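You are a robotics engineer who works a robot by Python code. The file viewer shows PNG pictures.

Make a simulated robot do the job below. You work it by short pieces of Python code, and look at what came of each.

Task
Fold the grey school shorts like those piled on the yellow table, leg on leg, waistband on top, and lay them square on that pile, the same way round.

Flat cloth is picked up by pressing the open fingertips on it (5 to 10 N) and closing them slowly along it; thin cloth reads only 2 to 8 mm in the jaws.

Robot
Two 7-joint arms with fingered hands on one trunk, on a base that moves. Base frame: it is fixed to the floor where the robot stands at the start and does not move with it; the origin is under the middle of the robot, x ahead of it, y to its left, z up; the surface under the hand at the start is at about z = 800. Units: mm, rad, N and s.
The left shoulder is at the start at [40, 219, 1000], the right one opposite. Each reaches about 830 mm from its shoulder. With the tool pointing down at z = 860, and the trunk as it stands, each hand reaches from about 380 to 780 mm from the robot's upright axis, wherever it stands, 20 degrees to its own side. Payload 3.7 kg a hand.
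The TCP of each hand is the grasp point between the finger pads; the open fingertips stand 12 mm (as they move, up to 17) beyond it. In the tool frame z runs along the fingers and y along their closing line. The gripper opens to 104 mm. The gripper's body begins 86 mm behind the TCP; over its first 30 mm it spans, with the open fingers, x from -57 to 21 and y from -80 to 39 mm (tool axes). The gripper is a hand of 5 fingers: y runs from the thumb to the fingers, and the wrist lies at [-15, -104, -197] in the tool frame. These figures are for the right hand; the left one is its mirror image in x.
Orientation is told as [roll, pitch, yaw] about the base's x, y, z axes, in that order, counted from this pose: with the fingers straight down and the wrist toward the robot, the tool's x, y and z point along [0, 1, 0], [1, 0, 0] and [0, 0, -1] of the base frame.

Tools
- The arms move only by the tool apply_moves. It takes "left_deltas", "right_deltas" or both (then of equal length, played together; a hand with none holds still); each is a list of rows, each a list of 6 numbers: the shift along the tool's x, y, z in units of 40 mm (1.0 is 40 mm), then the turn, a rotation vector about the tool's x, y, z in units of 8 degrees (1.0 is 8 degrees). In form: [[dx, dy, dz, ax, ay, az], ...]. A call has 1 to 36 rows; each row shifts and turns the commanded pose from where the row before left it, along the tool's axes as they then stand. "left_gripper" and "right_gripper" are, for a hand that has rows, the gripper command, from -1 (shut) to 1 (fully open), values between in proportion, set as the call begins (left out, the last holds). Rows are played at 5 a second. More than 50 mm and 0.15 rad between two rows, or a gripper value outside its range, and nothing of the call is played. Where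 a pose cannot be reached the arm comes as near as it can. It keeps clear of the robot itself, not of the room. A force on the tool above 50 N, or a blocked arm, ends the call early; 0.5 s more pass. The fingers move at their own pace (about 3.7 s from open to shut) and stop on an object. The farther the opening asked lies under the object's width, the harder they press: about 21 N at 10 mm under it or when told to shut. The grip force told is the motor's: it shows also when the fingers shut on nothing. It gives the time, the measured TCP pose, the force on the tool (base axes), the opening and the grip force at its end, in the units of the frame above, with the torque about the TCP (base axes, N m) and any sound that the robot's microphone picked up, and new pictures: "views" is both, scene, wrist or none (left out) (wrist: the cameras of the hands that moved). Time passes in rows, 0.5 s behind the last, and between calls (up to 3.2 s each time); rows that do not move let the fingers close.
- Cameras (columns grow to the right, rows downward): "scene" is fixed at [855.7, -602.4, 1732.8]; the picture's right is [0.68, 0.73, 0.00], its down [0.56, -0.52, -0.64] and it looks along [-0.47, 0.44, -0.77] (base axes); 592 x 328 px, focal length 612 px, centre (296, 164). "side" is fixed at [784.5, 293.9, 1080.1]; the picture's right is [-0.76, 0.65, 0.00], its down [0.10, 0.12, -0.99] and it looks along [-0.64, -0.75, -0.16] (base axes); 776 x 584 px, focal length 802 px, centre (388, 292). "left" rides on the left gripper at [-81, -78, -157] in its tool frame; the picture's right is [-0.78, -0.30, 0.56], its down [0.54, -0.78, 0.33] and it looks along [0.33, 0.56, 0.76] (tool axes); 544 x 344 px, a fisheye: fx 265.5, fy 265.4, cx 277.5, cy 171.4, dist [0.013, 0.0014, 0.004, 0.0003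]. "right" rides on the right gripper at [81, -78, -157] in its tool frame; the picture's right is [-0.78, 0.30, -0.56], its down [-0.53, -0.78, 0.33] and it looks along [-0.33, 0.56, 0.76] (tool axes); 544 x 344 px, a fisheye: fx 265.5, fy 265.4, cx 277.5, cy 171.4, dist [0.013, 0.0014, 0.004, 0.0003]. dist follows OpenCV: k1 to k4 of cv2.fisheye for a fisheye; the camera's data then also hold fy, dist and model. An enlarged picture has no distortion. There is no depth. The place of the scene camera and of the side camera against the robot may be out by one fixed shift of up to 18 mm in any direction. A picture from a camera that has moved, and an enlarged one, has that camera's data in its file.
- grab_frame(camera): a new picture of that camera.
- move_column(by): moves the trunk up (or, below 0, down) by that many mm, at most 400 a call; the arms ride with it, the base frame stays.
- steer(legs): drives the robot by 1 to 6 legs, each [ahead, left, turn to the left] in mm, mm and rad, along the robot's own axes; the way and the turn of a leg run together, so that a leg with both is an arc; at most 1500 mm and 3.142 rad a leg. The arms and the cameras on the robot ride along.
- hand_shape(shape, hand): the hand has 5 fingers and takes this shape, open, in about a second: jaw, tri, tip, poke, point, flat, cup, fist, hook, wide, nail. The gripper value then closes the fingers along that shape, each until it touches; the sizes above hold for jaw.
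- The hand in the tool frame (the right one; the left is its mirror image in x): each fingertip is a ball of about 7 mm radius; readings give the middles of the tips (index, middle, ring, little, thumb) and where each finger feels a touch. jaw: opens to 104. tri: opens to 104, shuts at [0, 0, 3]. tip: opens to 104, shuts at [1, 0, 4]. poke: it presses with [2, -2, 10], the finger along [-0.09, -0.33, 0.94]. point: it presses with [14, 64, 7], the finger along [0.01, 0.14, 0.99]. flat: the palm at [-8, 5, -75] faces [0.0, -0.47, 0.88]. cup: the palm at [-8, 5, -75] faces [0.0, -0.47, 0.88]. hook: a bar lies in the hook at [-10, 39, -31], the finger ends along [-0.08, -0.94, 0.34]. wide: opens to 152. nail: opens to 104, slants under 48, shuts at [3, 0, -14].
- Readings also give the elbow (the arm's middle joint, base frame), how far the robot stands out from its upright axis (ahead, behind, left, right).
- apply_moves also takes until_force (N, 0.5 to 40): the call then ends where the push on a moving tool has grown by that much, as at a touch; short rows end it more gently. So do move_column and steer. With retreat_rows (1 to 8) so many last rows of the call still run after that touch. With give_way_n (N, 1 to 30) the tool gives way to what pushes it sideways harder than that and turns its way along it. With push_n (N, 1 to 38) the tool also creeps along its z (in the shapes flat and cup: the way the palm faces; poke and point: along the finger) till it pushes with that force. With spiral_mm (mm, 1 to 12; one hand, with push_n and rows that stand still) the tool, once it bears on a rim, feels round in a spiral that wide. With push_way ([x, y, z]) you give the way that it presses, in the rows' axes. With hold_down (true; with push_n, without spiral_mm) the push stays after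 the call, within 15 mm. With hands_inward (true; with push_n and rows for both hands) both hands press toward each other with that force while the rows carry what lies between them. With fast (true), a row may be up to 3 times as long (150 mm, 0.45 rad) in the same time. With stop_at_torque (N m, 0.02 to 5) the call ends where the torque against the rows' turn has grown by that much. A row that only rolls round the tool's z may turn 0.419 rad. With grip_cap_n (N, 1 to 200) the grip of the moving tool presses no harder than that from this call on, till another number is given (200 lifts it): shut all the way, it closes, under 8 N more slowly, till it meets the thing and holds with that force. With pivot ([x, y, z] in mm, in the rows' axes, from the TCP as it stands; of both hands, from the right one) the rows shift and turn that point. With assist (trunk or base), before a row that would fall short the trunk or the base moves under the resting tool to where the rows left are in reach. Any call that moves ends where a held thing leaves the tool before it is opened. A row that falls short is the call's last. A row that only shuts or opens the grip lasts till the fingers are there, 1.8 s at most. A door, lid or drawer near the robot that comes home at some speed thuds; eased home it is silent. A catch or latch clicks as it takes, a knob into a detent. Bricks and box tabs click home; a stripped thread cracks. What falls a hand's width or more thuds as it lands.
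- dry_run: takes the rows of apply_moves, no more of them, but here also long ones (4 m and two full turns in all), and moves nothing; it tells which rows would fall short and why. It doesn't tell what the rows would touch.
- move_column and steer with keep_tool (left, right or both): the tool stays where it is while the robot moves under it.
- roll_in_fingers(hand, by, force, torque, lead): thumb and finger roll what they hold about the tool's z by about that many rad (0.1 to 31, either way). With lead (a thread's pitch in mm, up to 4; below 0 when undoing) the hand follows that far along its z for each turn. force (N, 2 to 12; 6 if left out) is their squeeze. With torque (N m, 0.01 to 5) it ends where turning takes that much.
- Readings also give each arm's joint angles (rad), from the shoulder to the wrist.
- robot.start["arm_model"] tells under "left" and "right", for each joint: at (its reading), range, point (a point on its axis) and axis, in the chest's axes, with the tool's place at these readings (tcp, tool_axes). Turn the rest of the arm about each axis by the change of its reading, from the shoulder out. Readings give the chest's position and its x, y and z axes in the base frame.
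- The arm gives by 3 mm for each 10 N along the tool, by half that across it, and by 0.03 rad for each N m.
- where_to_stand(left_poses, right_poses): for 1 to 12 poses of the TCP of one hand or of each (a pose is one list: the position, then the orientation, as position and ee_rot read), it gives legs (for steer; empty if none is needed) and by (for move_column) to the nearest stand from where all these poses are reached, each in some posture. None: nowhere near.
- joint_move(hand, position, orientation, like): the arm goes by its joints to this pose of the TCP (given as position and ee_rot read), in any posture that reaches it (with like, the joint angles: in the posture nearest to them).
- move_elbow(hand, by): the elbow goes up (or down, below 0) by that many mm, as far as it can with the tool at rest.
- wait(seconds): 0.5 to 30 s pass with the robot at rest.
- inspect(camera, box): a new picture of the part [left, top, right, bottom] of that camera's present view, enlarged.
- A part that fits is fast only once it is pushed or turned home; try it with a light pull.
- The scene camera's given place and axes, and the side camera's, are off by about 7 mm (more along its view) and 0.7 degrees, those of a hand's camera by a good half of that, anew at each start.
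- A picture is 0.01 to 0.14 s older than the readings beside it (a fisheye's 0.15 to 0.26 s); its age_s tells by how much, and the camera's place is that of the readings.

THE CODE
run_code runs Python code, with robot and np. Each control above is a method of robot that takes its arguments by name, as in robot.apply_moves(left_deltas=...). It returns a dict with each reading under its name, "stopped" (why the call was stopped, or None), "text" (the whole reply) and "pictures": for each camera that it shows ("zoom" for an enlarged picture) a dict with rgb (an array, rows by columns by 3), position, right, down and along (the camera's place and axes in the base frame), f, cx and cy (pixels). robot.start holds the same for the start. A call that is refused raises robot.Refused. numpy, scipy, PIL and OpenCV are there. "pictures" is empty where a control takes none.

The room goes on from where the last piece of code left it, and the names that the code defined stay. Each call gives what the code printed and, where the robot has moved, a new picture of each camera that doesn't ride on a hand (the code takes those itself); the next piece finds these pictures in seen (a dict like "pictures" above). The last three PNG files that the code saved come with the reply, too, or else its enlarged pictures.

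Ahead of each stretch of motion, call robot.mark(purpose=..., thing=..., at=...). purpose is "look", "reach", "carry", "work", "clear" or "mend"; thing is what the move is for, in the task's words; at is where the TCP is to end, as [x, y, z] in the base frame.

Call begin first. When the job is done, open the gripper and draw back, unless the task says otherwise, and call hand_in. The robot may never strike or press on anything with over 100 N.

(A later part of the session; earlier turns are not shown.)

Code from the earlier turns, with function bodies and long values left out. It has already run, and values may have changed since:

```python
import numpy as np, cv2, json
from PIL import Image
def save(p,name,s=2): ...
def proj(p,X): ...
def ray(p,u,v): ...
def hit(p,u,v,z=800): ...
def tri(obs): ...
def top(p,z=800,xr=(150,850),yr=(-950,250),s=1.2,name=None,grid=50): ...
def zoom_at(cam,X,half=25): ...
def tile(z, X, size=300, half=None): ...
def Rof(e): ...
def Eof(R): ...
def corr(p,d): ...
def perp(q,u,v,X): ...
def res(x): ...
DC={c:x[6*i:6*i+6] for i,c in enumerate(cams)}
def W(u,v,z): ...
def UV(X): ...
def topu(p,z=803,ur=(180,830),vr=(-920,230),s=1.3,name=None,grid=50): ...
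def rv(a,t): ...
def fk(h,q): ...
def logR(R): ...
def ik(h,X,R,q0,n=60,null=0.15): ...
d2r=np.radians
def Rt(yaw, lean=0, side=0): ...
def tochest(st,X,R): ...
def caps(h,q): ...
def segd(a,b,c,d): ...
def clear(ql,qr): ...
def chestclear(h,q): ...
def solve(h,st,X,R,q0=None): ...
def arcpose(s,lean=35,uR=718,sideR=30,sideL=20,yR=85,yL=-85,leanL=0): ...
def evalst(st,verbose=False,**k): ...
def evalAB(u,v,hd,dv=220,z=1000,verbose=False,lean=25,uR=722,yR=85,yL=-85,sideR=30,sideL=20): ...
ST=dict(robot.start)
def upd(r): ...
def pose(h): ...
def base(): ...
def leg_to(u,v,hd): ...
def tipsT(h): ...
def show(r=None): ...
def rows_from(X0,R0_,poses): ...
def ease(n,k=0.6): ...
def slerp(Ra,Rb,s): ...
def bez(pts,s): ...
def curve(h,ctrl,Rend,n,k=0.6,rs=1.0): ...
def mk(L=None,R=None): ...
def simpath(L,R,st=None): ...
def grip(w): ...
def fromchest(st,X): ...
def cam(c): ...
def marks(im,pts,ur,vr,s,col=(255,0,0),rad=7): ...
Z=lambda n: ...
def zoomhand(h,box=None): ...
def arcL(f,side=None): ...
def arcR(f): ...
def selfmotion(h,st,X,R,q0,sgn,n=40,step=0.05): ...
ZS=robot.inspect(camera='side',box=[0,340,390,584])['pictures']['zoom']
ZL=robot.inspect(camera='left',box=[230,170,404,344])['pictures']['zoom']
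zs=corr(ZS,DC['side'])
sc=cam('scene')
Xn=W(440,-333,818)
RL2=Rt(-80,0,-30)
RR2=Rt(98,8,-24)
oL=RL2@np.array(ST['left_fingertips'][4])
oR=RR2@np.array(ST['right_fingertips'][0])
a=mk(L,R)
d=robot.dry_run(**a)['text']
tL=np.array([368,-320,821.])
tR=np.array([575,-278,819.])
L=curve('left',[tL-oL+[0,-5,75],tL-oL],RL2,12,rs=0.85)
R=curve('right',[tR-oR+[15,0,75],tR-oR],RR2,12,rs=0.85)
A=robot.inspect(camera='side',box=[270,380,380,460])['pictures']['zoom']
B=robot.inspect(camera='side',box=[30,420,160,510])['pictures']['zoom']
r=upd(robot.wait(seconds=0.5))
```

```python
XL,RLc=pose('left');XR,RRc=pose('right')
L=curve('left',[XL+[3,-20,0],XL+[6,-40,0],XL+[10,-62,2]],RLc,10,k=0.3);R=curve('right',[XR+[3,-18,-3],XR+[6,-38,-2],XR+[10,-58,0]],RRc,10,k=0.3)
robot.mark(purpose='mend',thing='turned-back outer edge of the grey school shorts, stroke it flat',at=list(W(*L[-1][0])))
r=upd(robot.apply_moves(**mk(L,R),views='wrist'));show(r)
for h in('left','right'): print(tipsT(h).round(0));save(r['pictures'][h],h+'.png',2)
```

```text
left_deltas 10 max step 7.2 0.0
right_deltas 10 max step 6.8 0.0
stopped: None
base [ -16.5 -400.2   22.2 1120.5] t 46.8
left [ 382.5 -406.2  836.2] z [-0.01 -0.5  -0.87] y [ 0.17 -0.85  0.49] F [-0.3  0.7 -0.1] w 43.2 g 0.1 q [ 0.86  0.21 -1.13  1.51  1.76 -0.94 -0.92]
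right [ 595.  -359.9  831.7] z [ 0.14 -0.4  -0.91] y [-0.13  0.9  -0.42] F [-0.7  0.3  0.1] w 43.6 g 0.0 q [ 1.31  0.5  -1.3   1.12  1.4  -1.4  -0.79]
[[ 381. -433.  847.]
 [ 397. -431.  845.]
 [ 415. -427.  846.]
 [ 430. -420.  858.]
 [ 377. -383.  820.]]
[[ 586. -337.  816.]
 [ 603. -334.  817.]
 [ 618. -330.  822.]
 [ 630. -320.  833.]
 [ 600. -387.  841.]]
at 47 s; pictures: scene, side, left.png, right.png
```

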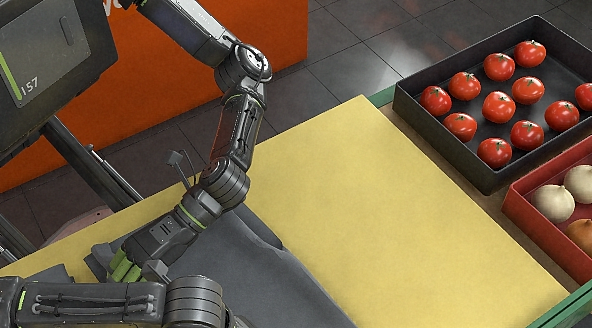

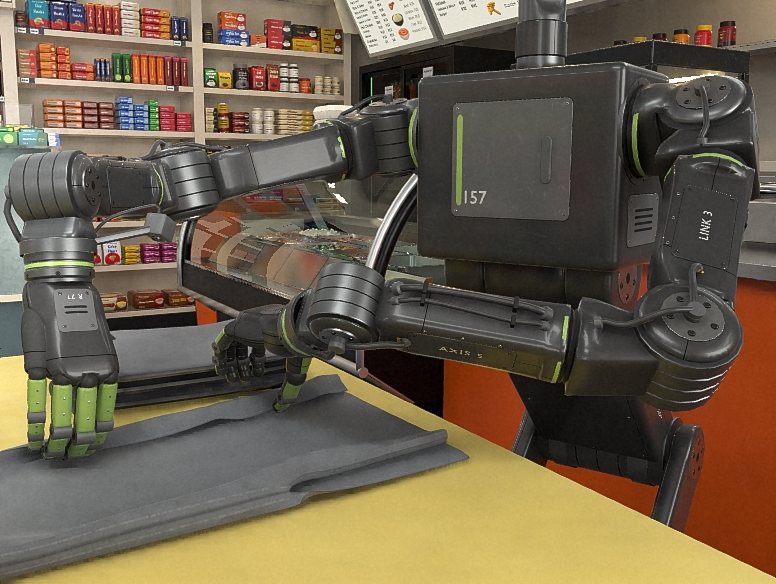

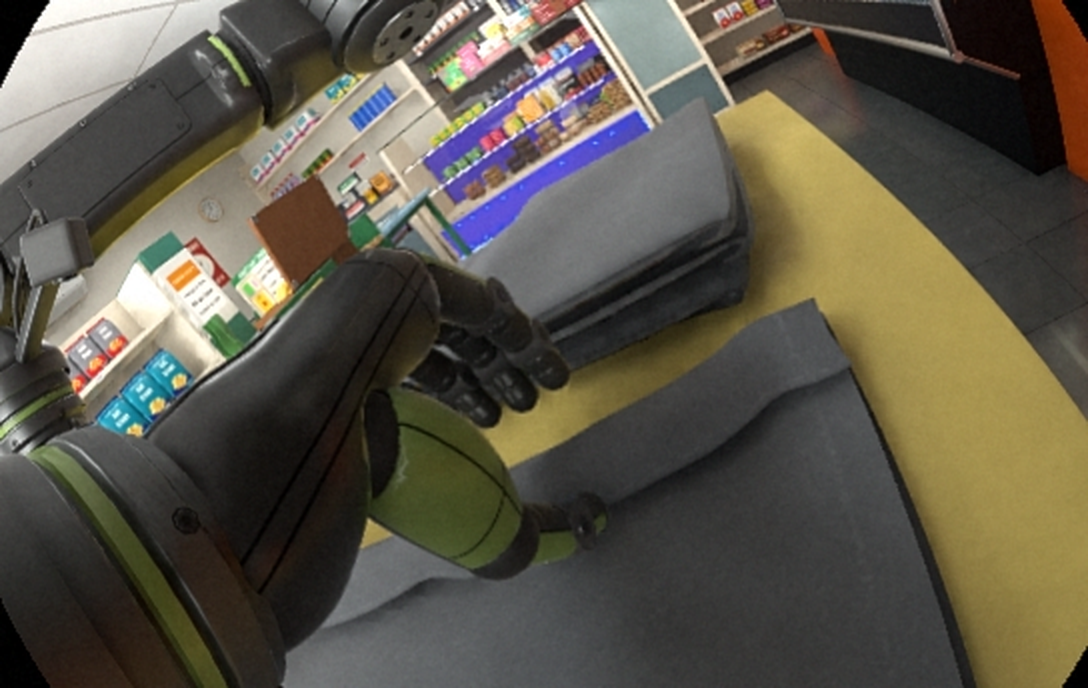

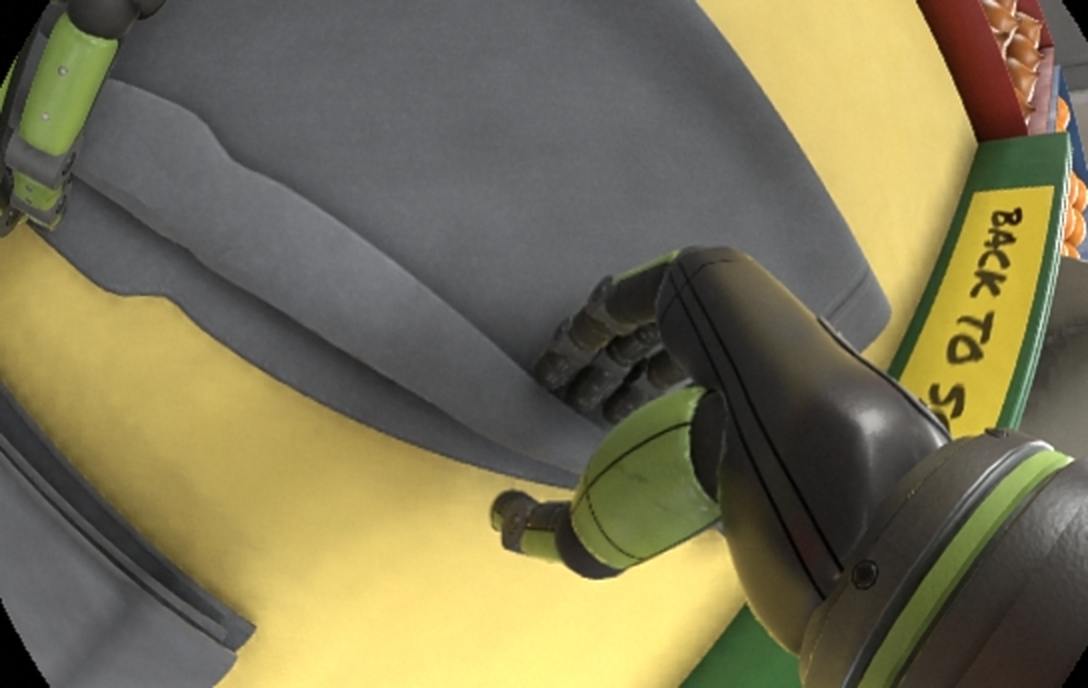

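```python
XL,RLc=pose('left');XR,RRc=pose('right')
L=curve('left',[XL+[3,-22,0],XL+[6,-42,8],XL+[8,-58,18]],Rt(-80,0,-34),10,k=0.3);R=curve('right',[XR+[3,-22,0],XR+[6,-42,5],XR+[8,-58,14]],RRc,10,k=0.3)
print([(X+np.array(ST['left_fingertips'])@Rr.T)[[1,4]][:,1:].round(0).tolist() for X,Rr in L[4:]]);simpath(L,R)
robot.mark(purpose='mend',thing='turned-back outer edge of the grey school shorts, stroke it flat',at=list(W(*L[-1][0])))
r=upd(robot.apply_moves(**mk(L,R),views='wrist'));show(r)
for h in('left','right'): print(tipsT(h).round(0));save(r['pictures'][h],h+'.png',2)
```

```text
[[[-462.0, 851.0], [-415.0, 824.0]], [[-468.0, 853.0], [-422.0, 826.0]], [[-474.0, 856.0], [-428.0, 829.0]], [[-480.0, 859.0], [-433.0, 831.0]], [[-484.0, 862.0], [-438.0, 834.0]], [[-488.0, 865.0], [-442.0, 836.0]]]
errL 0 marL 0.45 errR 0 marR 0.61 clear 70 chest 129 242 [ 0.8   0.05 -1.06  1.43  1.67 -0.95 -0.89] [ 1.35  0.64 -1.34  1.19  1.48 -1.39 -0.85]
left_deltas 10 max step 7.2 0.008
right_deltas 10 max step 7.0 0.0
stopped: None
base [ -16.5 -400.2   22.2 1120.5] t 49.3
left [ 391.2 -464.1  854.6] z [ 0.   -0.56 -0.83] y [ 0.17 -0.82  0.55] F [-0.1  0.2 -0.2] w 43.2 g 0.1 q [ 0.87  0.09 -1.15  1.46  1.74 -0.86 -0.89]
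right [ 604.  -418.1  846.7] z [ 0.14 -0.4  -0.91] y [-0.13  0.9  -0.42] F [-0.3  0.   0.2] w 43.6 g 0.1 q [ 1.31  0.64 -1.26  1.21  1.43 -1.44 -0.85]
[[ 390. -490.  867.]
 [ 406. -488.  865.]
 [ 424. -484.  866.]
 [ 439. -476.  878.]
 [ 386. -442.  837.]]
[[ 595. -395.  831.]
 [ 612. -393.  832.]
 [ 627. -388.  837.]
 [ 639. -378.  848.]
 [ 609. -446.  856.]]
at 49 s; pictures: scene, side, left.png, right.png
```

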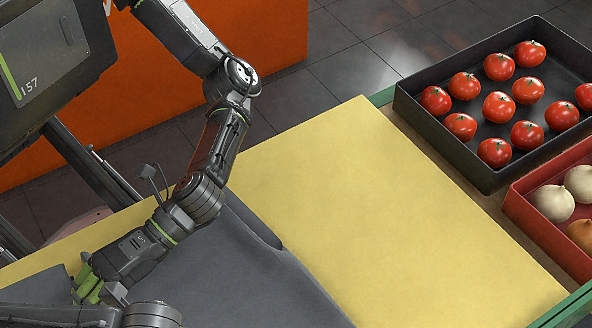

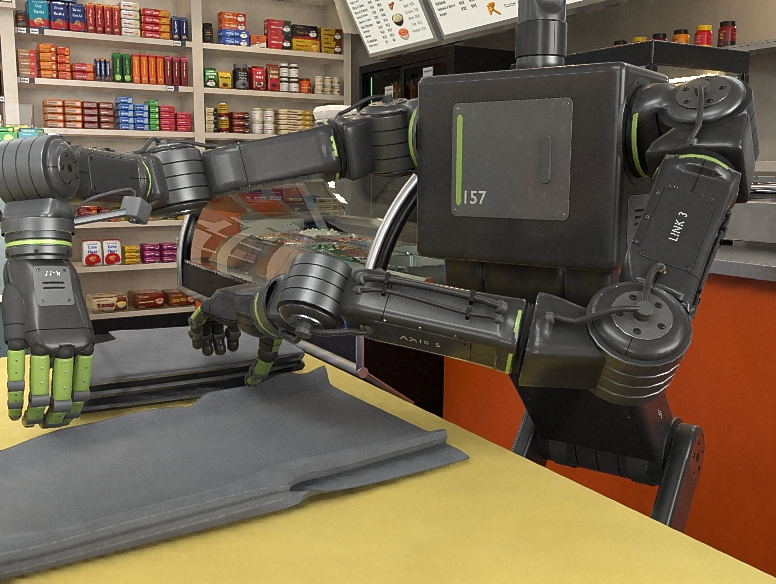

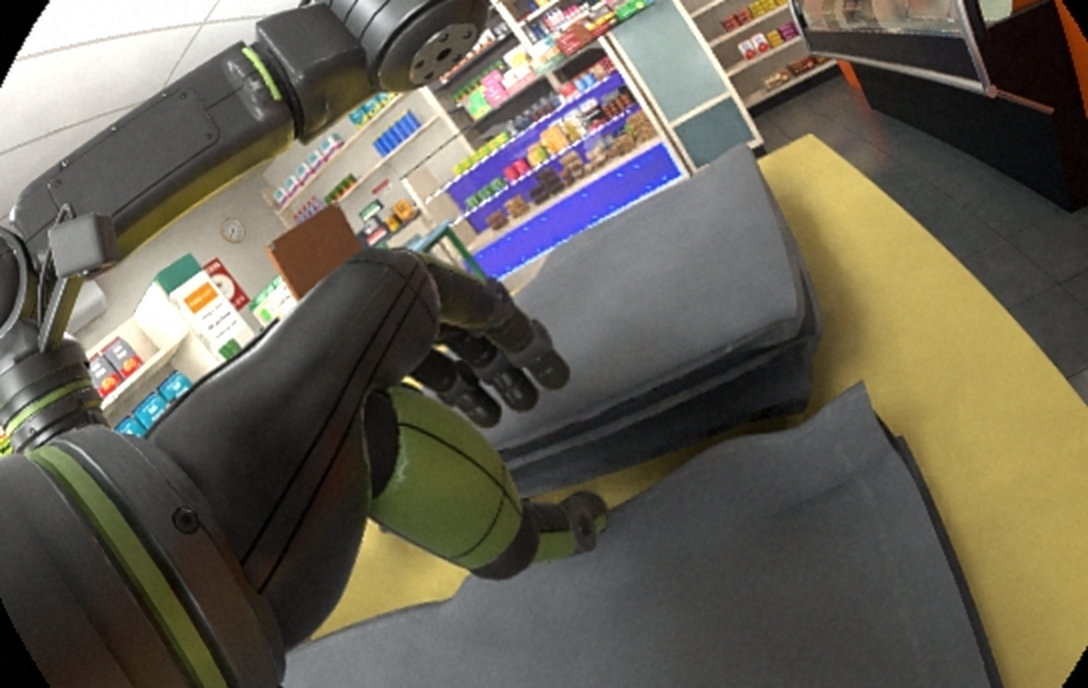

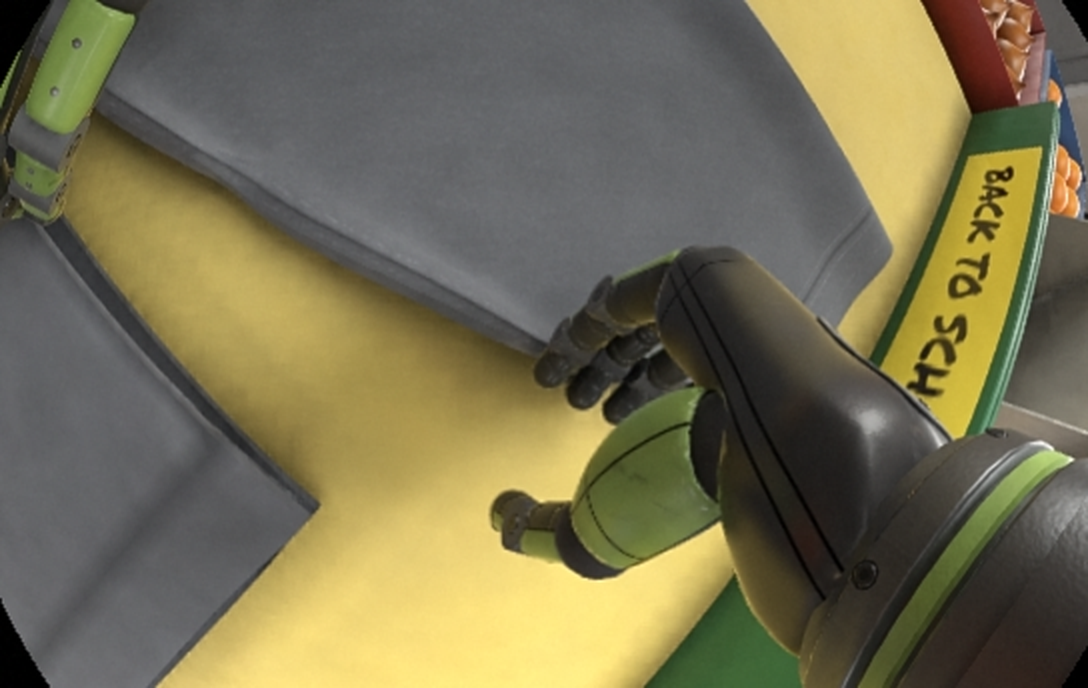

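```python
A=robot.inspect(camera='side',box=[0,340,360,500])['pictures']['zoom'];save(A,'t1.png',1.7)
B=robot.inspect(camera='right',box=[60,50,330,230])['pictures']['zoom'];save(B,'t2.png',2)
pl,pr,pc=cam('left'),cam('right'),cam('scene')
ur,vr=(230,800),(-520,-100)
Image.fromarray(np.hstack([topu(p,812,ur,vr,1.3) for p in(pc,pl,pr)])).save('t3.png')
```

```text
at 49 s; pictures: t1.png, t2.png, t3.png
```

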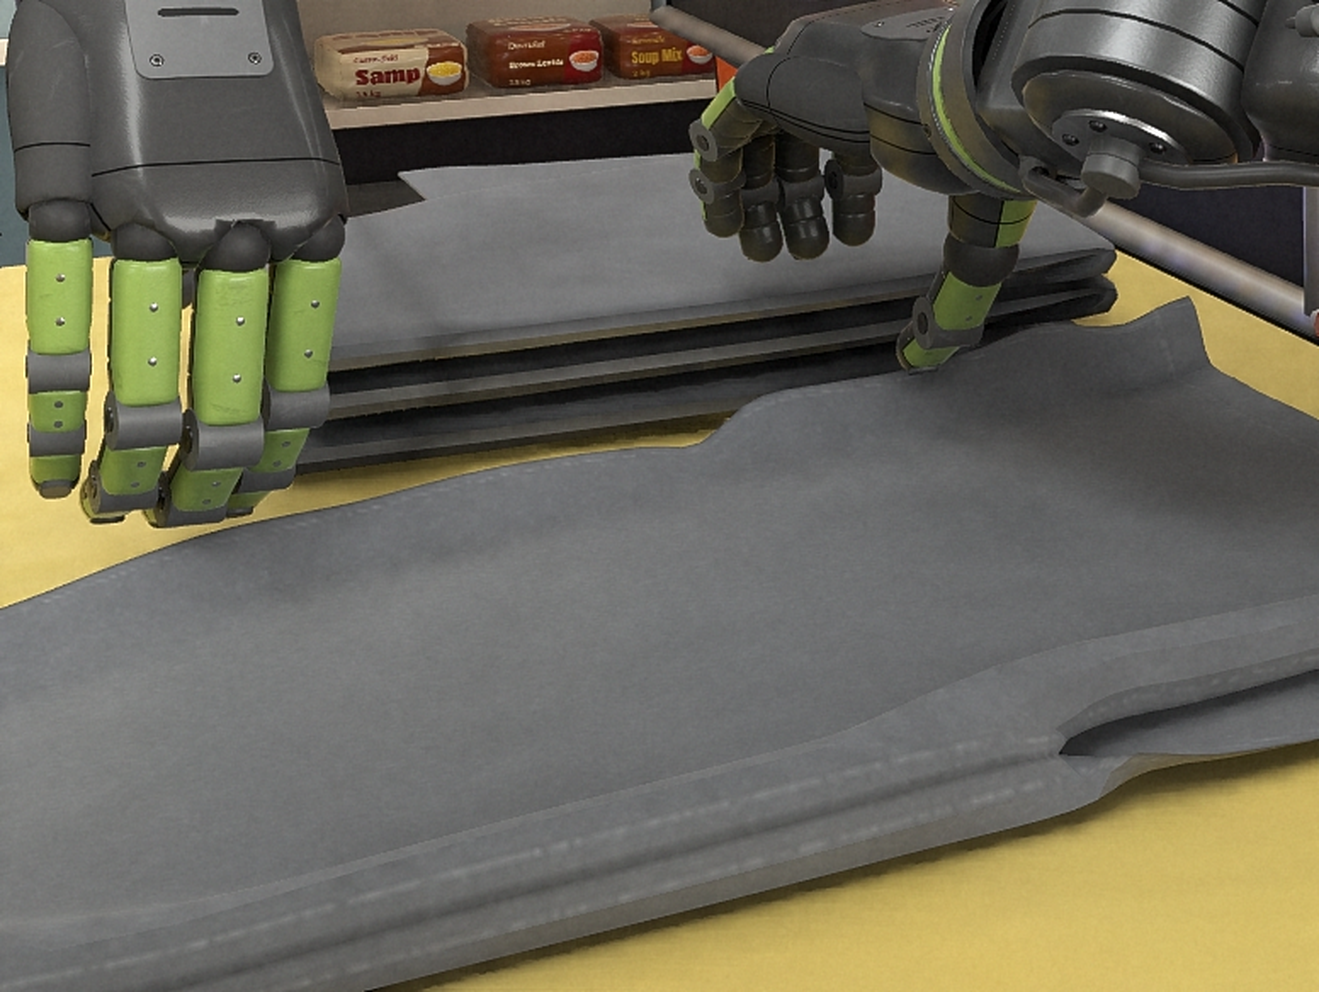

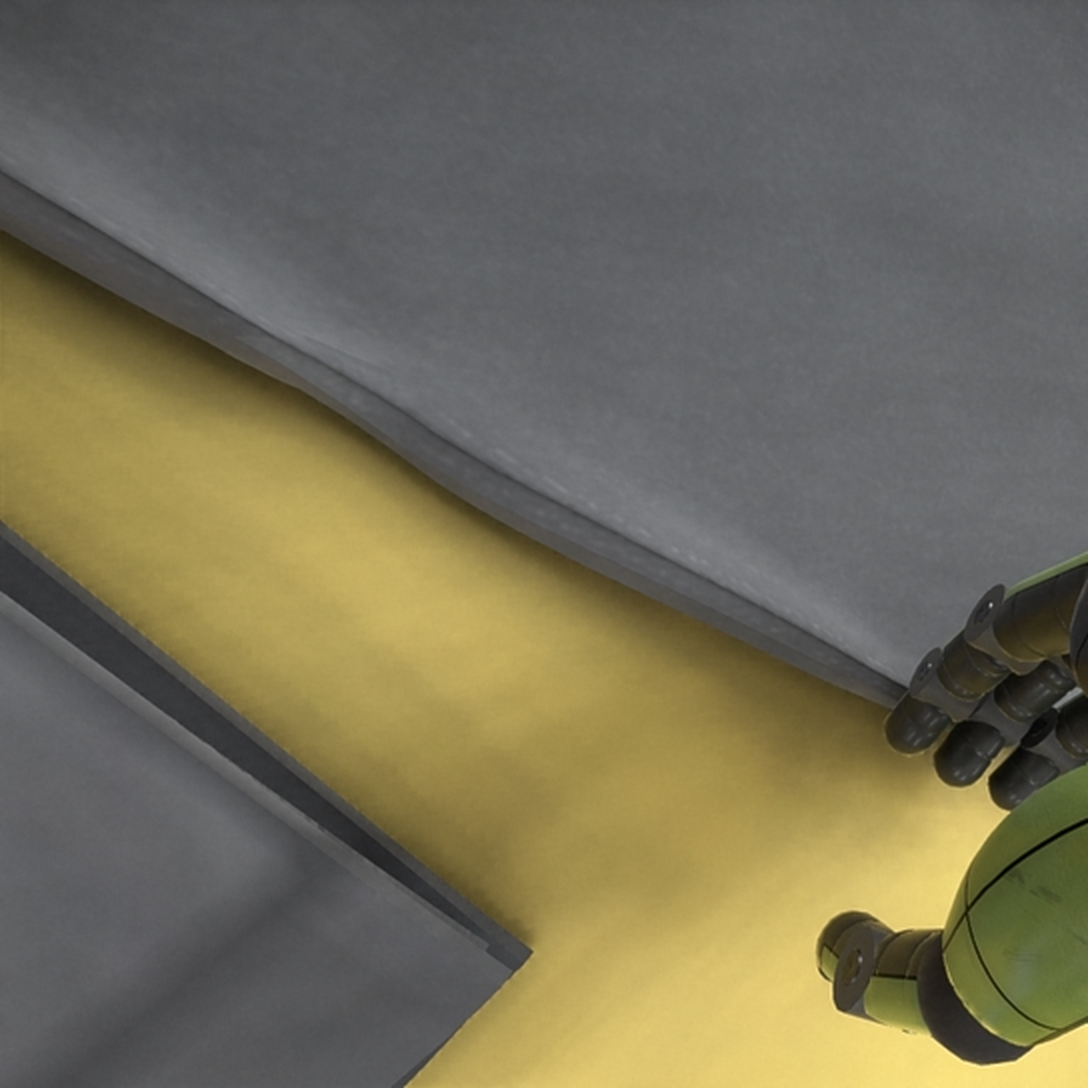

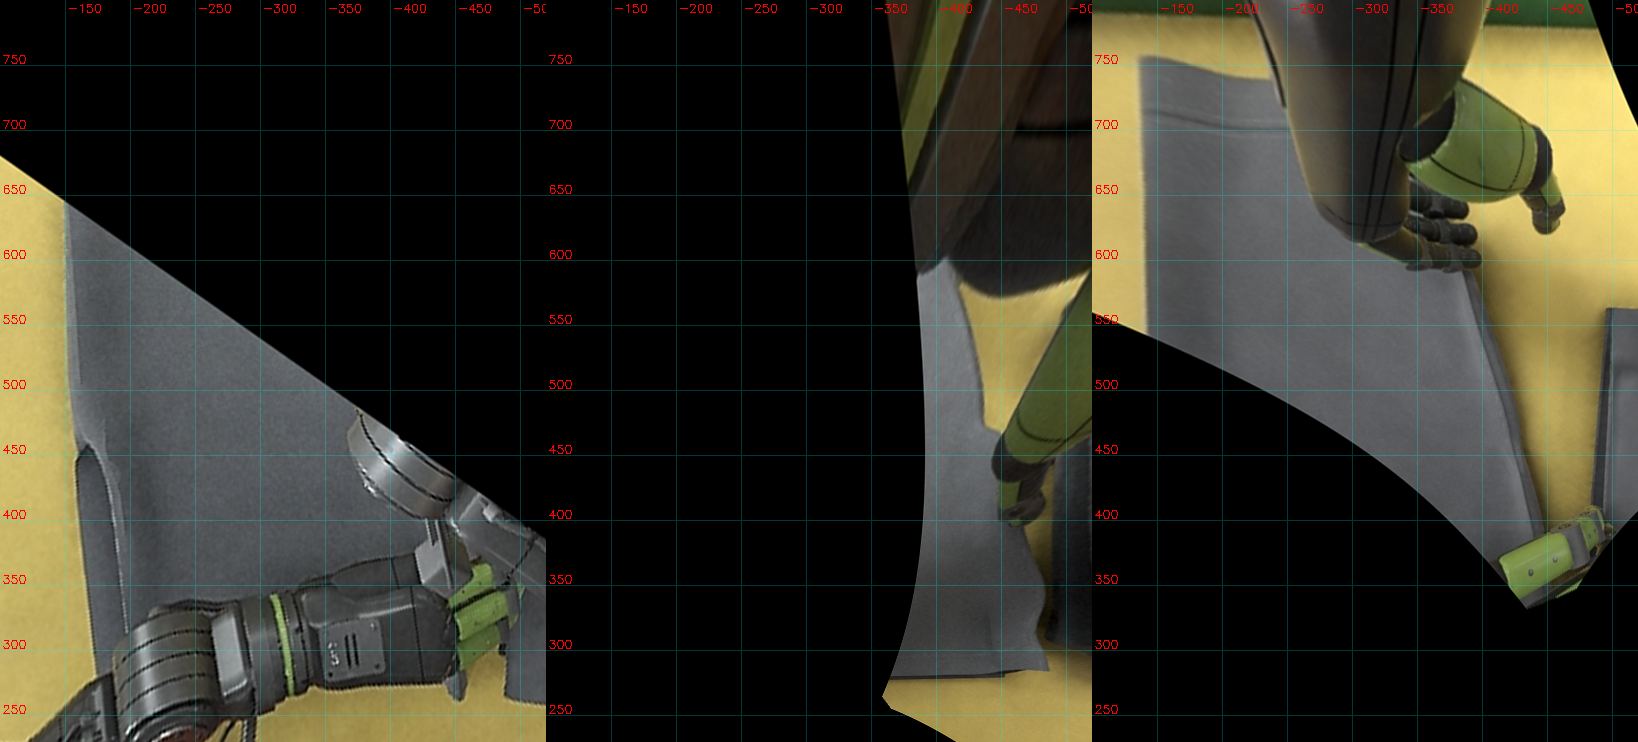

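```python
pl=cam('left')
print('display case foot',[UV(hit(pl,u/2,v/2,0)).round(0) for u,v in[(1075,210),(850,100)]],'table corner',UV(hit(pl,810/2,134/2,802)).round(0))
Ry=lambda a: rv([0,1,0],-d2r(a));Rz=lambda a: rv([0,0,1],d2r(a))
GL,GR=Rt(-8,0,-8),Rt(8,0,8)
def pair(mid,lean,yaw=0,half=83):
    mid=np.array(mid,float);Q=Rz(yaw)
    return (mid+Q@[0,half,0],Q@Ry(lean)@GL),(mid+Q@[0,-half,0],Q@Ry(lean)@GR)
def chain(items,ql=None,qr=None):
    ql=np.array(ST['left_joint angles']) if ql is None else ql;qr=np.array(ST['right_joint angles']) if qr is None else qr
    for st,(a,b) in items:
        ql,el,ml=solve('left',st,*a,ql);qr,er,mr=solve('right',st,*b,qr)
        print(np.round(st[:3]),((a[0]+b[0])/2).round(),'L',ql.round(2),round(el),round(ml,2),'R',qr.round(2),round(er),round(mr,2),'clr',round(clear(ql,qr)),round(chestclear('left',ql)),round(chestclear('right',qr)),'elb',fromchest(st,fk('left',ql)[2][3]).round(),fromchest(st,fk('right',qr)[2][3]).round())
B=base();D=np.array([-160,-590,0,B[3]])
chain([(B,pair([475,-287,870],2)),(B,pair([475,-287,818],2)),(B,pair([480,-300,1000],10)),(B,pair([520,-440,1100],20)),((B+D)/2,pair([520,-440,1100],20)),(D,pair([520,-440,1100],20)),(D,pair([590,-632,1075],25,-3)),(D,pair([470,-628,1000],30,-3)),(D,pair([350,-622,900],45,-3)),(D,pair([308,-620,868],52,-3)),(D,pair([270,-620,875],52,-3))])
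a,b=pair([475,-287,818],2);print(a[0]+a[1]@[-81,-78,-157],b[0]+b[1]@[81,-78,-157])
```

```text
display case foot [array([ -693., -1708.,     0.]), array([ -720., -4106.,     0.])] table corner [ 206. -861.  802.]
[ -16. -400.   22.] [ 475. -287.  870.] L [ 1.13  0.44 -1.19  1.68  0.89 -1.14  0.67] 0 0.83 R [ 1.15  0.86 -1.32  2.19  0.61 -1.51  1.56] 0 0.32 clr 16 218 178 elb [ 141.   32. 1003.] [ 378. -719. 1035.]
[ -16. -400.   22.] [ 475. -287.  818.] L [ 1.05  0.44 -1.23  1.63  0.81 -1.04  0.67] 0 0.84 R [ 1.03  0.84 -1.36  2.13  0.47 -1.43  1.59] 0 0.38 clr 16 210 176 elb [132.  26. 980.] [ 368. -720. 1010.]
[ -16. -400.   22.] [ 480. -300. 1000.] L [ 1.41  0.46 -1.21  1.79  0.99 -1.19  0.8 ] 0 0.73 R [ 1.67  0.92 -1.49  2.29  0.88 -1.57  1.62] 0 0.22 clr 16 224 161 elb [ 157.   45. 1082.] [ 385. -729. 1145.]
[ -16. -400.   22.] [ 520. -440. 1100.] L [ 1.72  0.1  -1.34  1.59  0.92 -1.18  1.07] 0 0.5 R [ 1.76  1.39 -1.26  2.3   1.05 -1.41  1.15] 0 0.21 clr 16 201 182 elb [ 223.  -52. 1171.] [ 286. -845. 1142.]
[ -88. -495.   11.] [ 520. -440. 1100.] L [ 1.67  0.45 -1.31  1.52  1.01 -1.08  0.83] 0 0.85 R [ 1.72  0.73 -1.36  1.82  0.88 -1.33  1.17] 0 0.67 clr 16 239 232 elb [ 171.  -95. 1154.] [ 271. -847. 1163.]
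[-160. -590.    0.] [ 520. -440. 1100.] L [ 1.59  0.75 -1.19  1.36  1.14 -1.01  0.49] 0 0.99 R [ 1.72  0.07 -1.37  1.07  0.86 -1.1   0.97] 0 0.47 clr 16 274 203 elb [ 124. -166. 1134.] [ 193. -810. 1172.]
[-160. -590.    0.] [ 590. -632. 1075.] L [ 1.57  0.21 -1.22  0.93  0.86 -0.85  0.61] 0 0.61 R [ 1.56  0.42 -1.24  1.11  0.84 -0.9   0.7 ] 0 0.83 clr 16 221 240 elb [ 193. -320. 1128.] [ 176. -921. 1126.]
[-160. -590.    0.] [ 470. -628. 1000.] L [ 1.29  0.52 -1.22  1.72  0.41 -1.06  1.07] 0 0.8 R [ 1.28  0.71 -1.21  1.83  0.42 -1.07  1.12] 0 0.68 clr 16 232 237 elb [ 156. -229. 1049.] [  124. -1000.  1056.]
[-160. -590.    0.] [ 350. -622.  900.] L [ 0.7   0.63 -1.18  2.14 -0.42 -1.09  1.28] 0 0.38 R [ 0.64  0.8  -1.14  2.23 -0.45 -1.12  1.37] 0 0.29 clr 16 130 127 elb [  57. -197.  920.] [   27. -1022.   939.]
[-160. -590.    0.] [ 308. -620.  868.] L [ 0.37  0.61 -1.08  2.15 -0.82 -0.97  1.33] 0 0.36 R [ 0.3   0.76 -1.03  2.23 -0.86 -1.03  1.43] 0 0.28 clr 16 79 78 elb [ -13. -202.  873.] [  -39. -1013.   893.]
[-160. -590.    0.] [ 270. -620.  875.] L [ 0.21  0.59 -1.01  2.27 -0.87 -0.97  1.23] 0 0.25 R [ 0.12  0.74 -0.94  2.34 -0.93 -1.02  1.34] 0 0.17 clr 16 45 44 elb [ -52. -206.  856.] [  -79. -1010.   880.]
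[ 380.777 -250.831  979.935] [ 380.777 -323.169  979.935]
at 49 s; pictures: none, as the robot has not moved
```

```python
GL,GR=Rt(-10,0,-8),Rt(10,0,8)
(a_X,a_R),(b_X,b_R)=pair([476,-288,858],2,half=83)
L=curve('left',[[400,-440,930],[470,-220,930],a_X],a_R,16,rs=0.9);R=curve('right',[[600,-425,920],[500,-385,920],b_X],b_R,16,rs=1.0)
simpath(L,R);a=mk(L,R);d=robot.dry_run(**a)['text'];print(d)
assert 'fall short' not in d
robot.mark(purpose='reach',thing='grey school shorts, at the cross fold',at=list(W(476,-205,818)))
r=upd(robot.apply_moves(**a,left_gripper=grip(62),right_gripper=grip(62),views='wrist'));show(r)
pl,pr,pc=cam('left'),cam('right'),cam('scene')
ur,vr=(230,800),(-520,-100);tt=np.vstack([tipsT('left'),tipsT('right')]);print(tt.round(0))
Image.fromarray(np.hstack([marks(topu(p,808,ur,vr,1.3),tt,ur,vr,1.3) for p in(pc,pl,pr)])).save('t3.png')
save(pl,'left.png',2);save(pr,'right.png',2)
```

```text
errL 0 marL 0.49 errR 0 marR 0.33 clear 23 chest 143 179 [ 1.12  0.45 -1.21  1.66  0.9  -1.09  0.63] [ 1.13  0.87 -1.35  2.18  0.58 -1.46  1.54]
left_deltas 16 max step 30.5 0.115
right_deltas 16 max step 15.0 0.134
every row is in reach
left fingertips at the last pose, as now bent (base frame): [[460.0, -295.0, 856.0], [466.0, -279.0, 854.0], [472.0, -262.0, 854.0], [478.0, -247.0, 865.0], [409.0, -270.0, 853.0]]
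right fingertips at the last pose, as now bent (base frame): [[436.0, -437.0, 856.0], [436.0, -454.0, 853.0], [438.0, -470.0, 855.0], [439.0, -486.0, 866.0], [379.0, -444.0, 852.0]]
stopped: None
base [ -16.5 -400.2   22.2 1121.8] t 53.0
left [ 475.9 -204.5  857.6] z [ 0.03 -0.14 -0.99] y [ 0.98 -0.17  0.06] F [ 0.2 -0.1  0.1] w 60.8 g 0.0 q [ 1.12  0.45 -1.21  1.68  0.89 -1.09  0.64]
right [ 475.3 -371.   857.9] z [ 0.03  0.13 -0.99] y [0.98 0.18 0.06] F [-0.6  0.1  0.5] w 60.0 g 0.0 q [ 1.03  0.86 -1.23  2.2   0.56 -1.5   1.48]
[[ 513. -218.  857.]
 [ 515. -201.  854.]
 [ 518. -184.  855.]
 [ 522. -168.  867.]
 [ 438. -198.  852.]
 [ 512. -357.  857.]
 [ 515. -374.  854.]
 [ 519. -390.  857.]
 [ 522. -406.  868.]
 [ 437. -377.  852.]]
at 53 s; pictures: scene, side, t3.png, left.png, right.png
```

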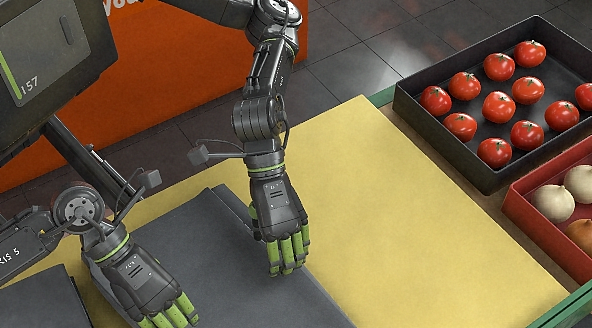

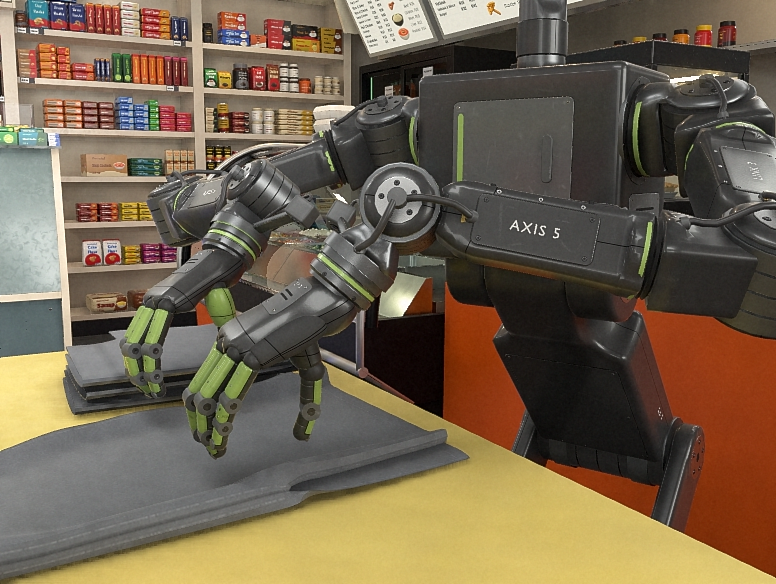

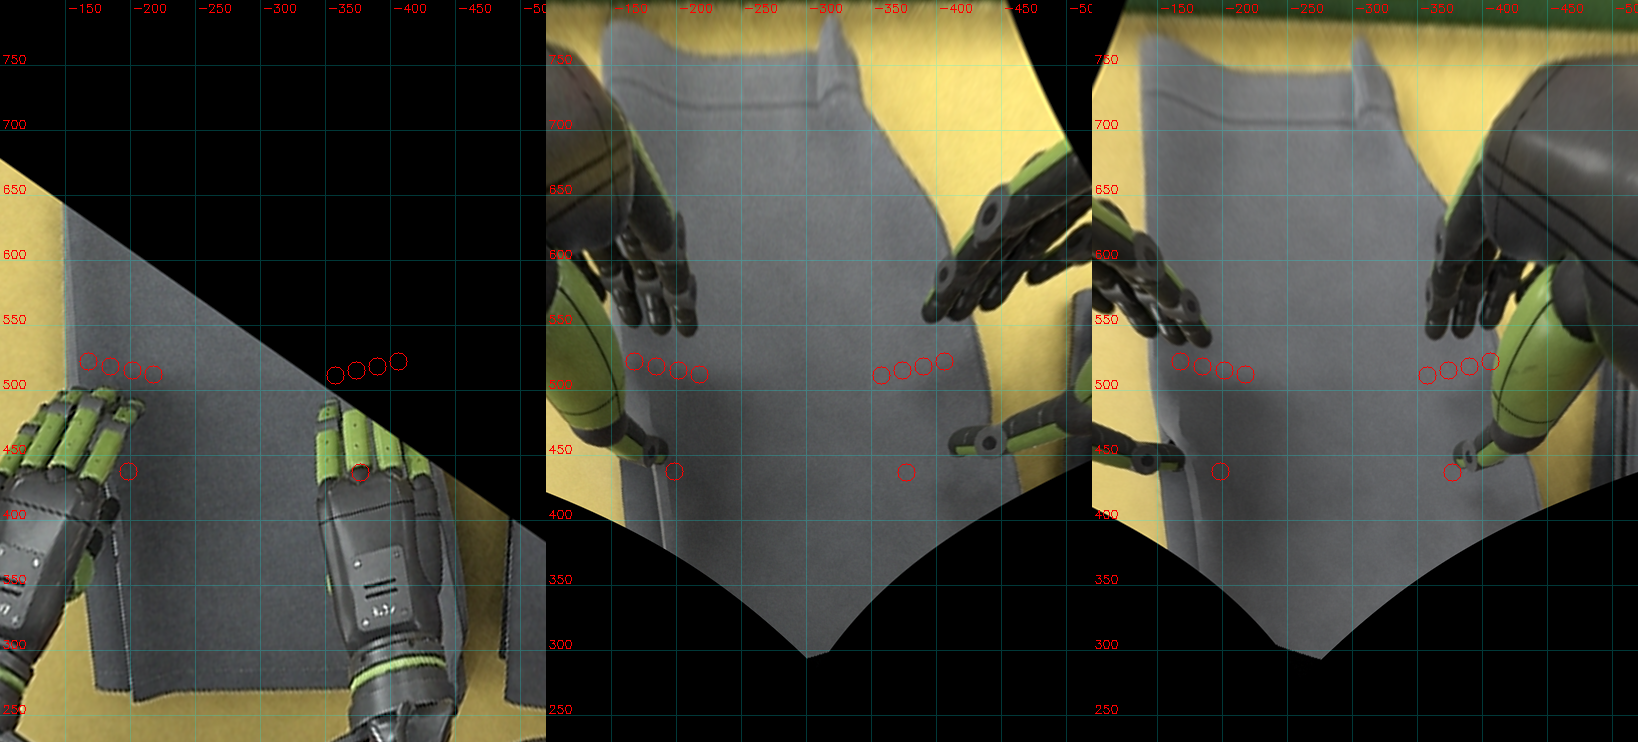

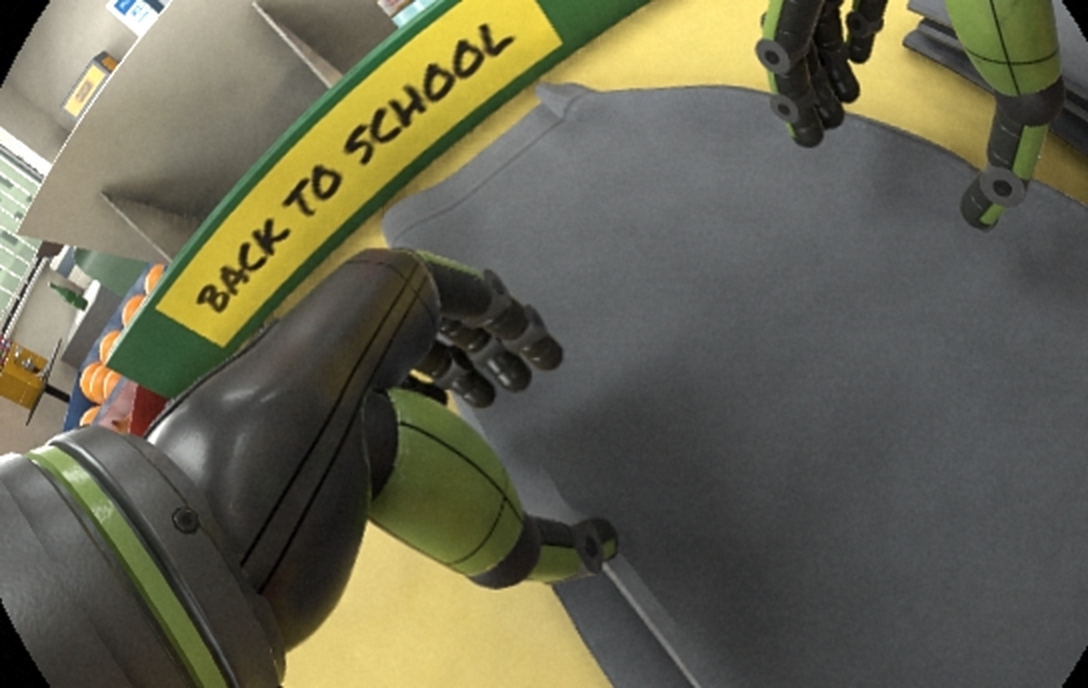

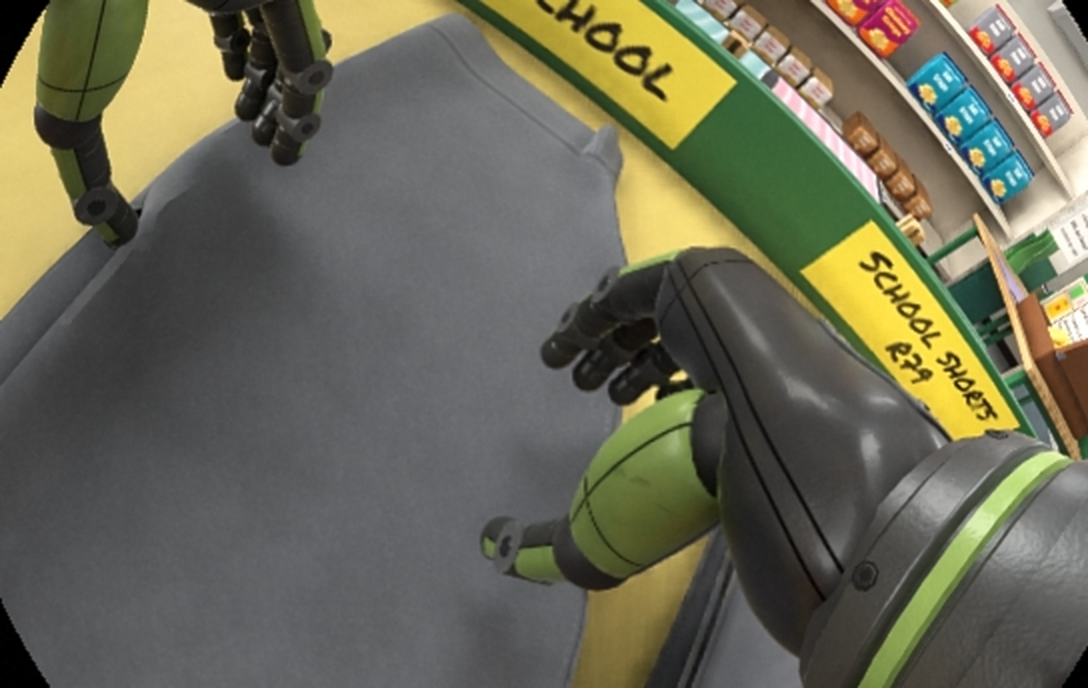

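```python
A=robot.inspect(camera='left',box=[250,20,320,90])['pictures']['zoom'];B_=robot.inspect(camera='right',box=[265,40,335,110])['pictures']['zoom']
Image.fromarray(np.hstack([A['rgb'],B_['rgb']]).astype(np.uint8)).save('t1.png')
C_=robot.inspect(camera='scene',box=[60,170,260,300])['pictures']['zoom'];save(C_,'t2.png',2)
```

```text
at 53 s; pictures: t1.png, t2.png
```

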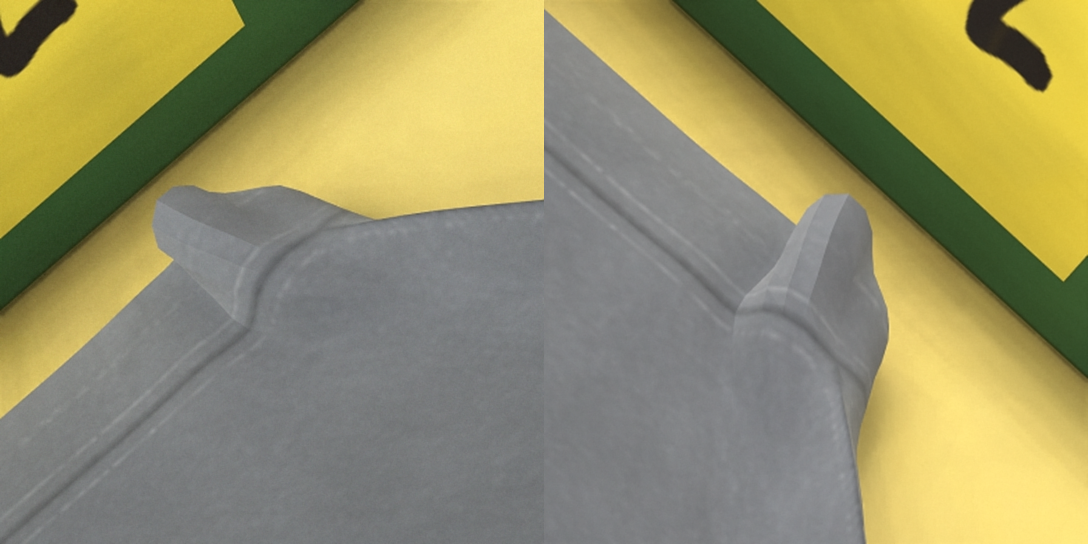

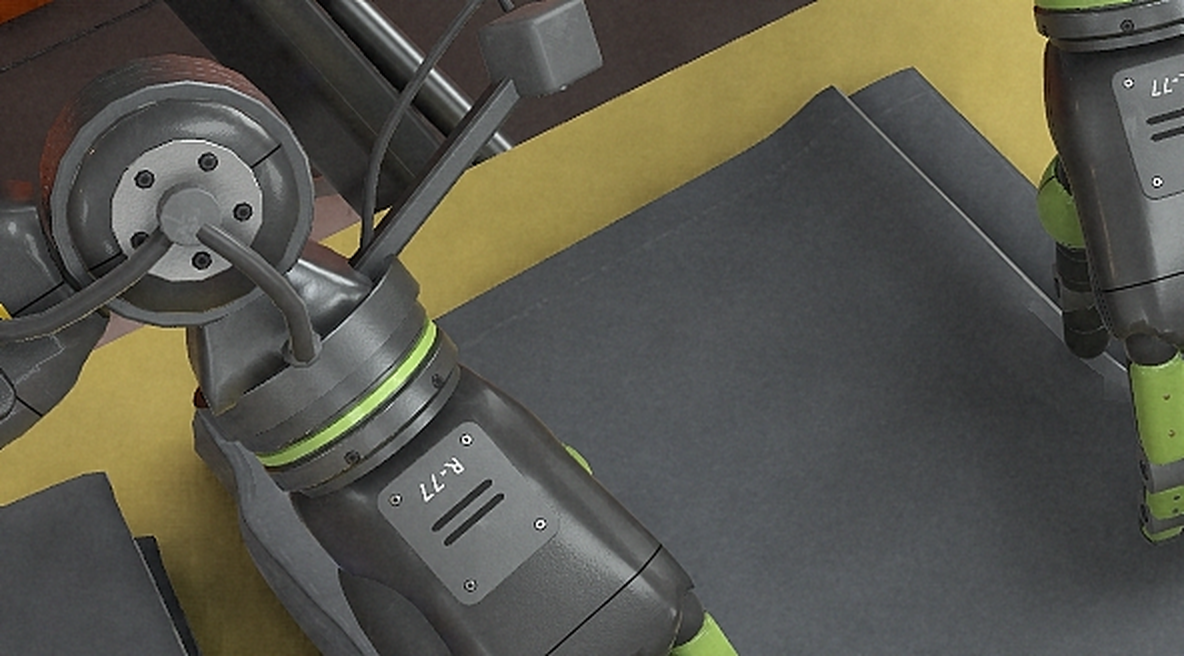

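```python
(a_X,a_R),(b_X,b_R)=pair([475,-290,824],0.8,half=82)
L=curve('left',[a_X+[0,0,18],a_X],a_R,4,k=0.3);R=curve('right',[b_X+[0,0,18],b_X],b_R,4,k=0.3)
robot.mark(purpose='reach',thing='grey school shorts, at the cross fold',at=list(W(475,-208,817)))
r=upd(robot.apply_moves(**mk(L,R)))
r=upd(robot.apply_moves(left_deltas=Z(6),right_deltas=Z(6),push_n=8));show(r)
for h in('left','right'): print(tipsT(h).round(1),'torque',UV(r[h+'_torque']).round(2),r.get(h+'_touch'))
```

```text
left_deltas 4 max step 9.6 0.006
right_deltas 4 max step 9.6 0.006
stopped: None
base [ -16.5 -400.2   22.2 1121.5] t 56.0
left [ 475.5 -209.3  819.1] z [ 0.01 -0.13 -0.99] y [ 0.98 -0.17  0.04] F [-0.8  1.3  8.7] w 63.6 g 4.3 q [ 1.06  0.42 -1.24  1.62  0.84 -1.04  0.63]
right [ 475.3 -370.5  816.5] z [ 0.01  0.14 -0.99] y [0.98 0.17 0.04] F [-1.1 -1.3  8. ] w 62.0 g 0.0 q [ 0.95  0.85 -1.26  2.13  0.48 -1.41  1.49]
[[ 512.2 -222.5  817.8]
 [ 514.6 -206.1  815. ]
 [ 518.9 -189.7  816.2]
 [ 522.3 -172.6  827.7]
 [ 437.2 -203.1  814.8]] torque [ 0.04  0.24 -0.02] None
[[ 511.6 -357.2  815.2]
 [ 515.2 -373.9  812.1]
 [ 518.7 -389.9  814.6]
 [ 522.5 -406.3  825. ]
 [ 436.  -377.2  811.5]] torque [-0.08  0.22  0.01] None
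at 56 s; pictures: scene, side
```

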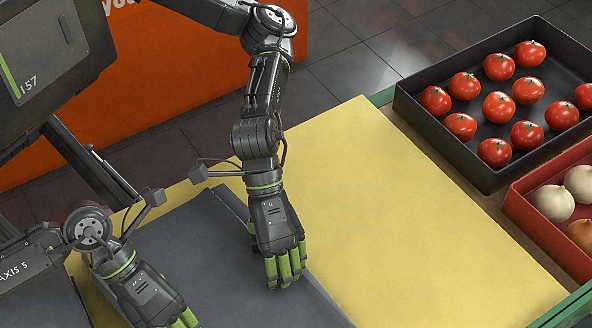

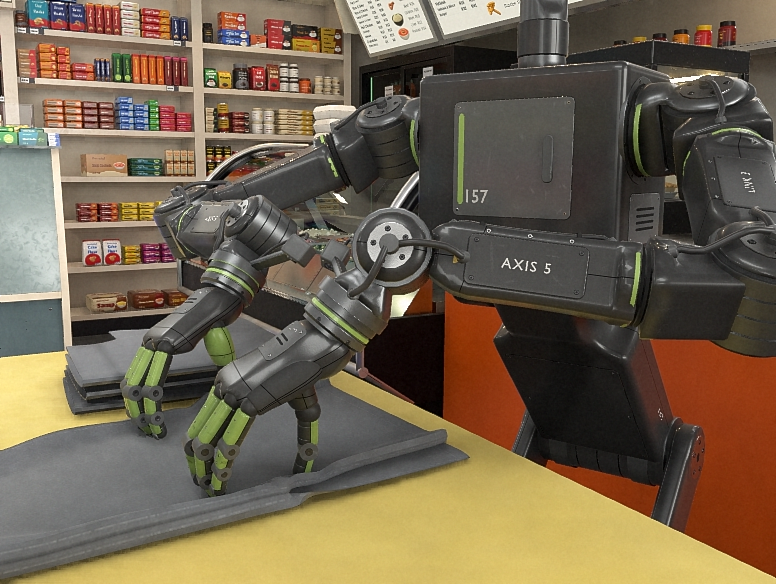

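```python
def lvl(h,deg):
    X,Rr=pose(h);w=Rr.T@np.array([0,1.,0])*deg/8
    return [[0,0,0]+[float(v) for v in w]]+Z(2)
robot.mark(purpose='work',thing='grey school shorts, pinch up the cross fold',at=list(W(475,-208,818)))
r=upd(robot.apply_moves(left_deltas=lvl('left',1.3),right_deltas=lvl('right',1.3),push_n=8))
for h in('left','right'): print(UV(r[h+'_contact_force']).round(1),'torque',UV(r[h+'_torque']).round(2))
r=upd(robot.apply_moves(left_deltas=Z(14),right_deltas=Z(14),left_gripper=-1,right_gripper=-1,push_n=8));show(r)
for h in('left','right'): print(tipsT(h).round(1),'torque',UV(r[h+'_torque']).round(2),r.get(h+'_touch'))
for h in('left','right'): save(cam(h),h+'.png',2)
A=robot.inspect(camera='side',box=[90,380,370,540])['pictures']['zoom'];save(A,'t1.png',1.5)
```

```text
[0.5 0.1 7.7] torque [ 0.06 -0.05 -0.02]
[-1.8 -0.2  6.6] torque [-0.04 -0.09  0.  ]
stopped: None
base [ -16.5 -400.2   22.2 1121.5] t 62.8
left [ 475.9 -211.4  818.6] z [ 0.   -0.14 -0.99] y [ 0.98 -0.17  0.02] F [ 0.2 -1.3  8.7] w 6.4 g 21.5 q [ 1.06  0.41 -1.23  1.61  0.86 -1.05  0.62]
right [ 475.5 -368.6  816.1] z [-0.    0.14 -0.99] y [0.98 0.18 0.02] F [0.  2.4 8. ] w 0.0 g 21.1 q [ 0.95  0.84 -1.25  2.12  0.5  -1.41  1.48]
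[[ 484.9 -220.7  815.7]
 [ 486.8 -203.   815. ]
 [ 485.5 -185.5  816.4]
 [ 488.8 -169.1  824.4]
 [ 471.1 -214.5  818.8]] torque [-0.02 -0.1  -0.04] None
[[ 474.2 -362.4  814.1]
 [ 477.8 -378.7  812.4]
 [ 478.  -395.5  812.8]
 [ 484.8 -410.2  822.3]
 [ 456.2 -369.4  812.7]] torque [-0.04 -0.02  0.04] None
at 63 s; pictures: scene, side, left.png, right.png, t1.png
```

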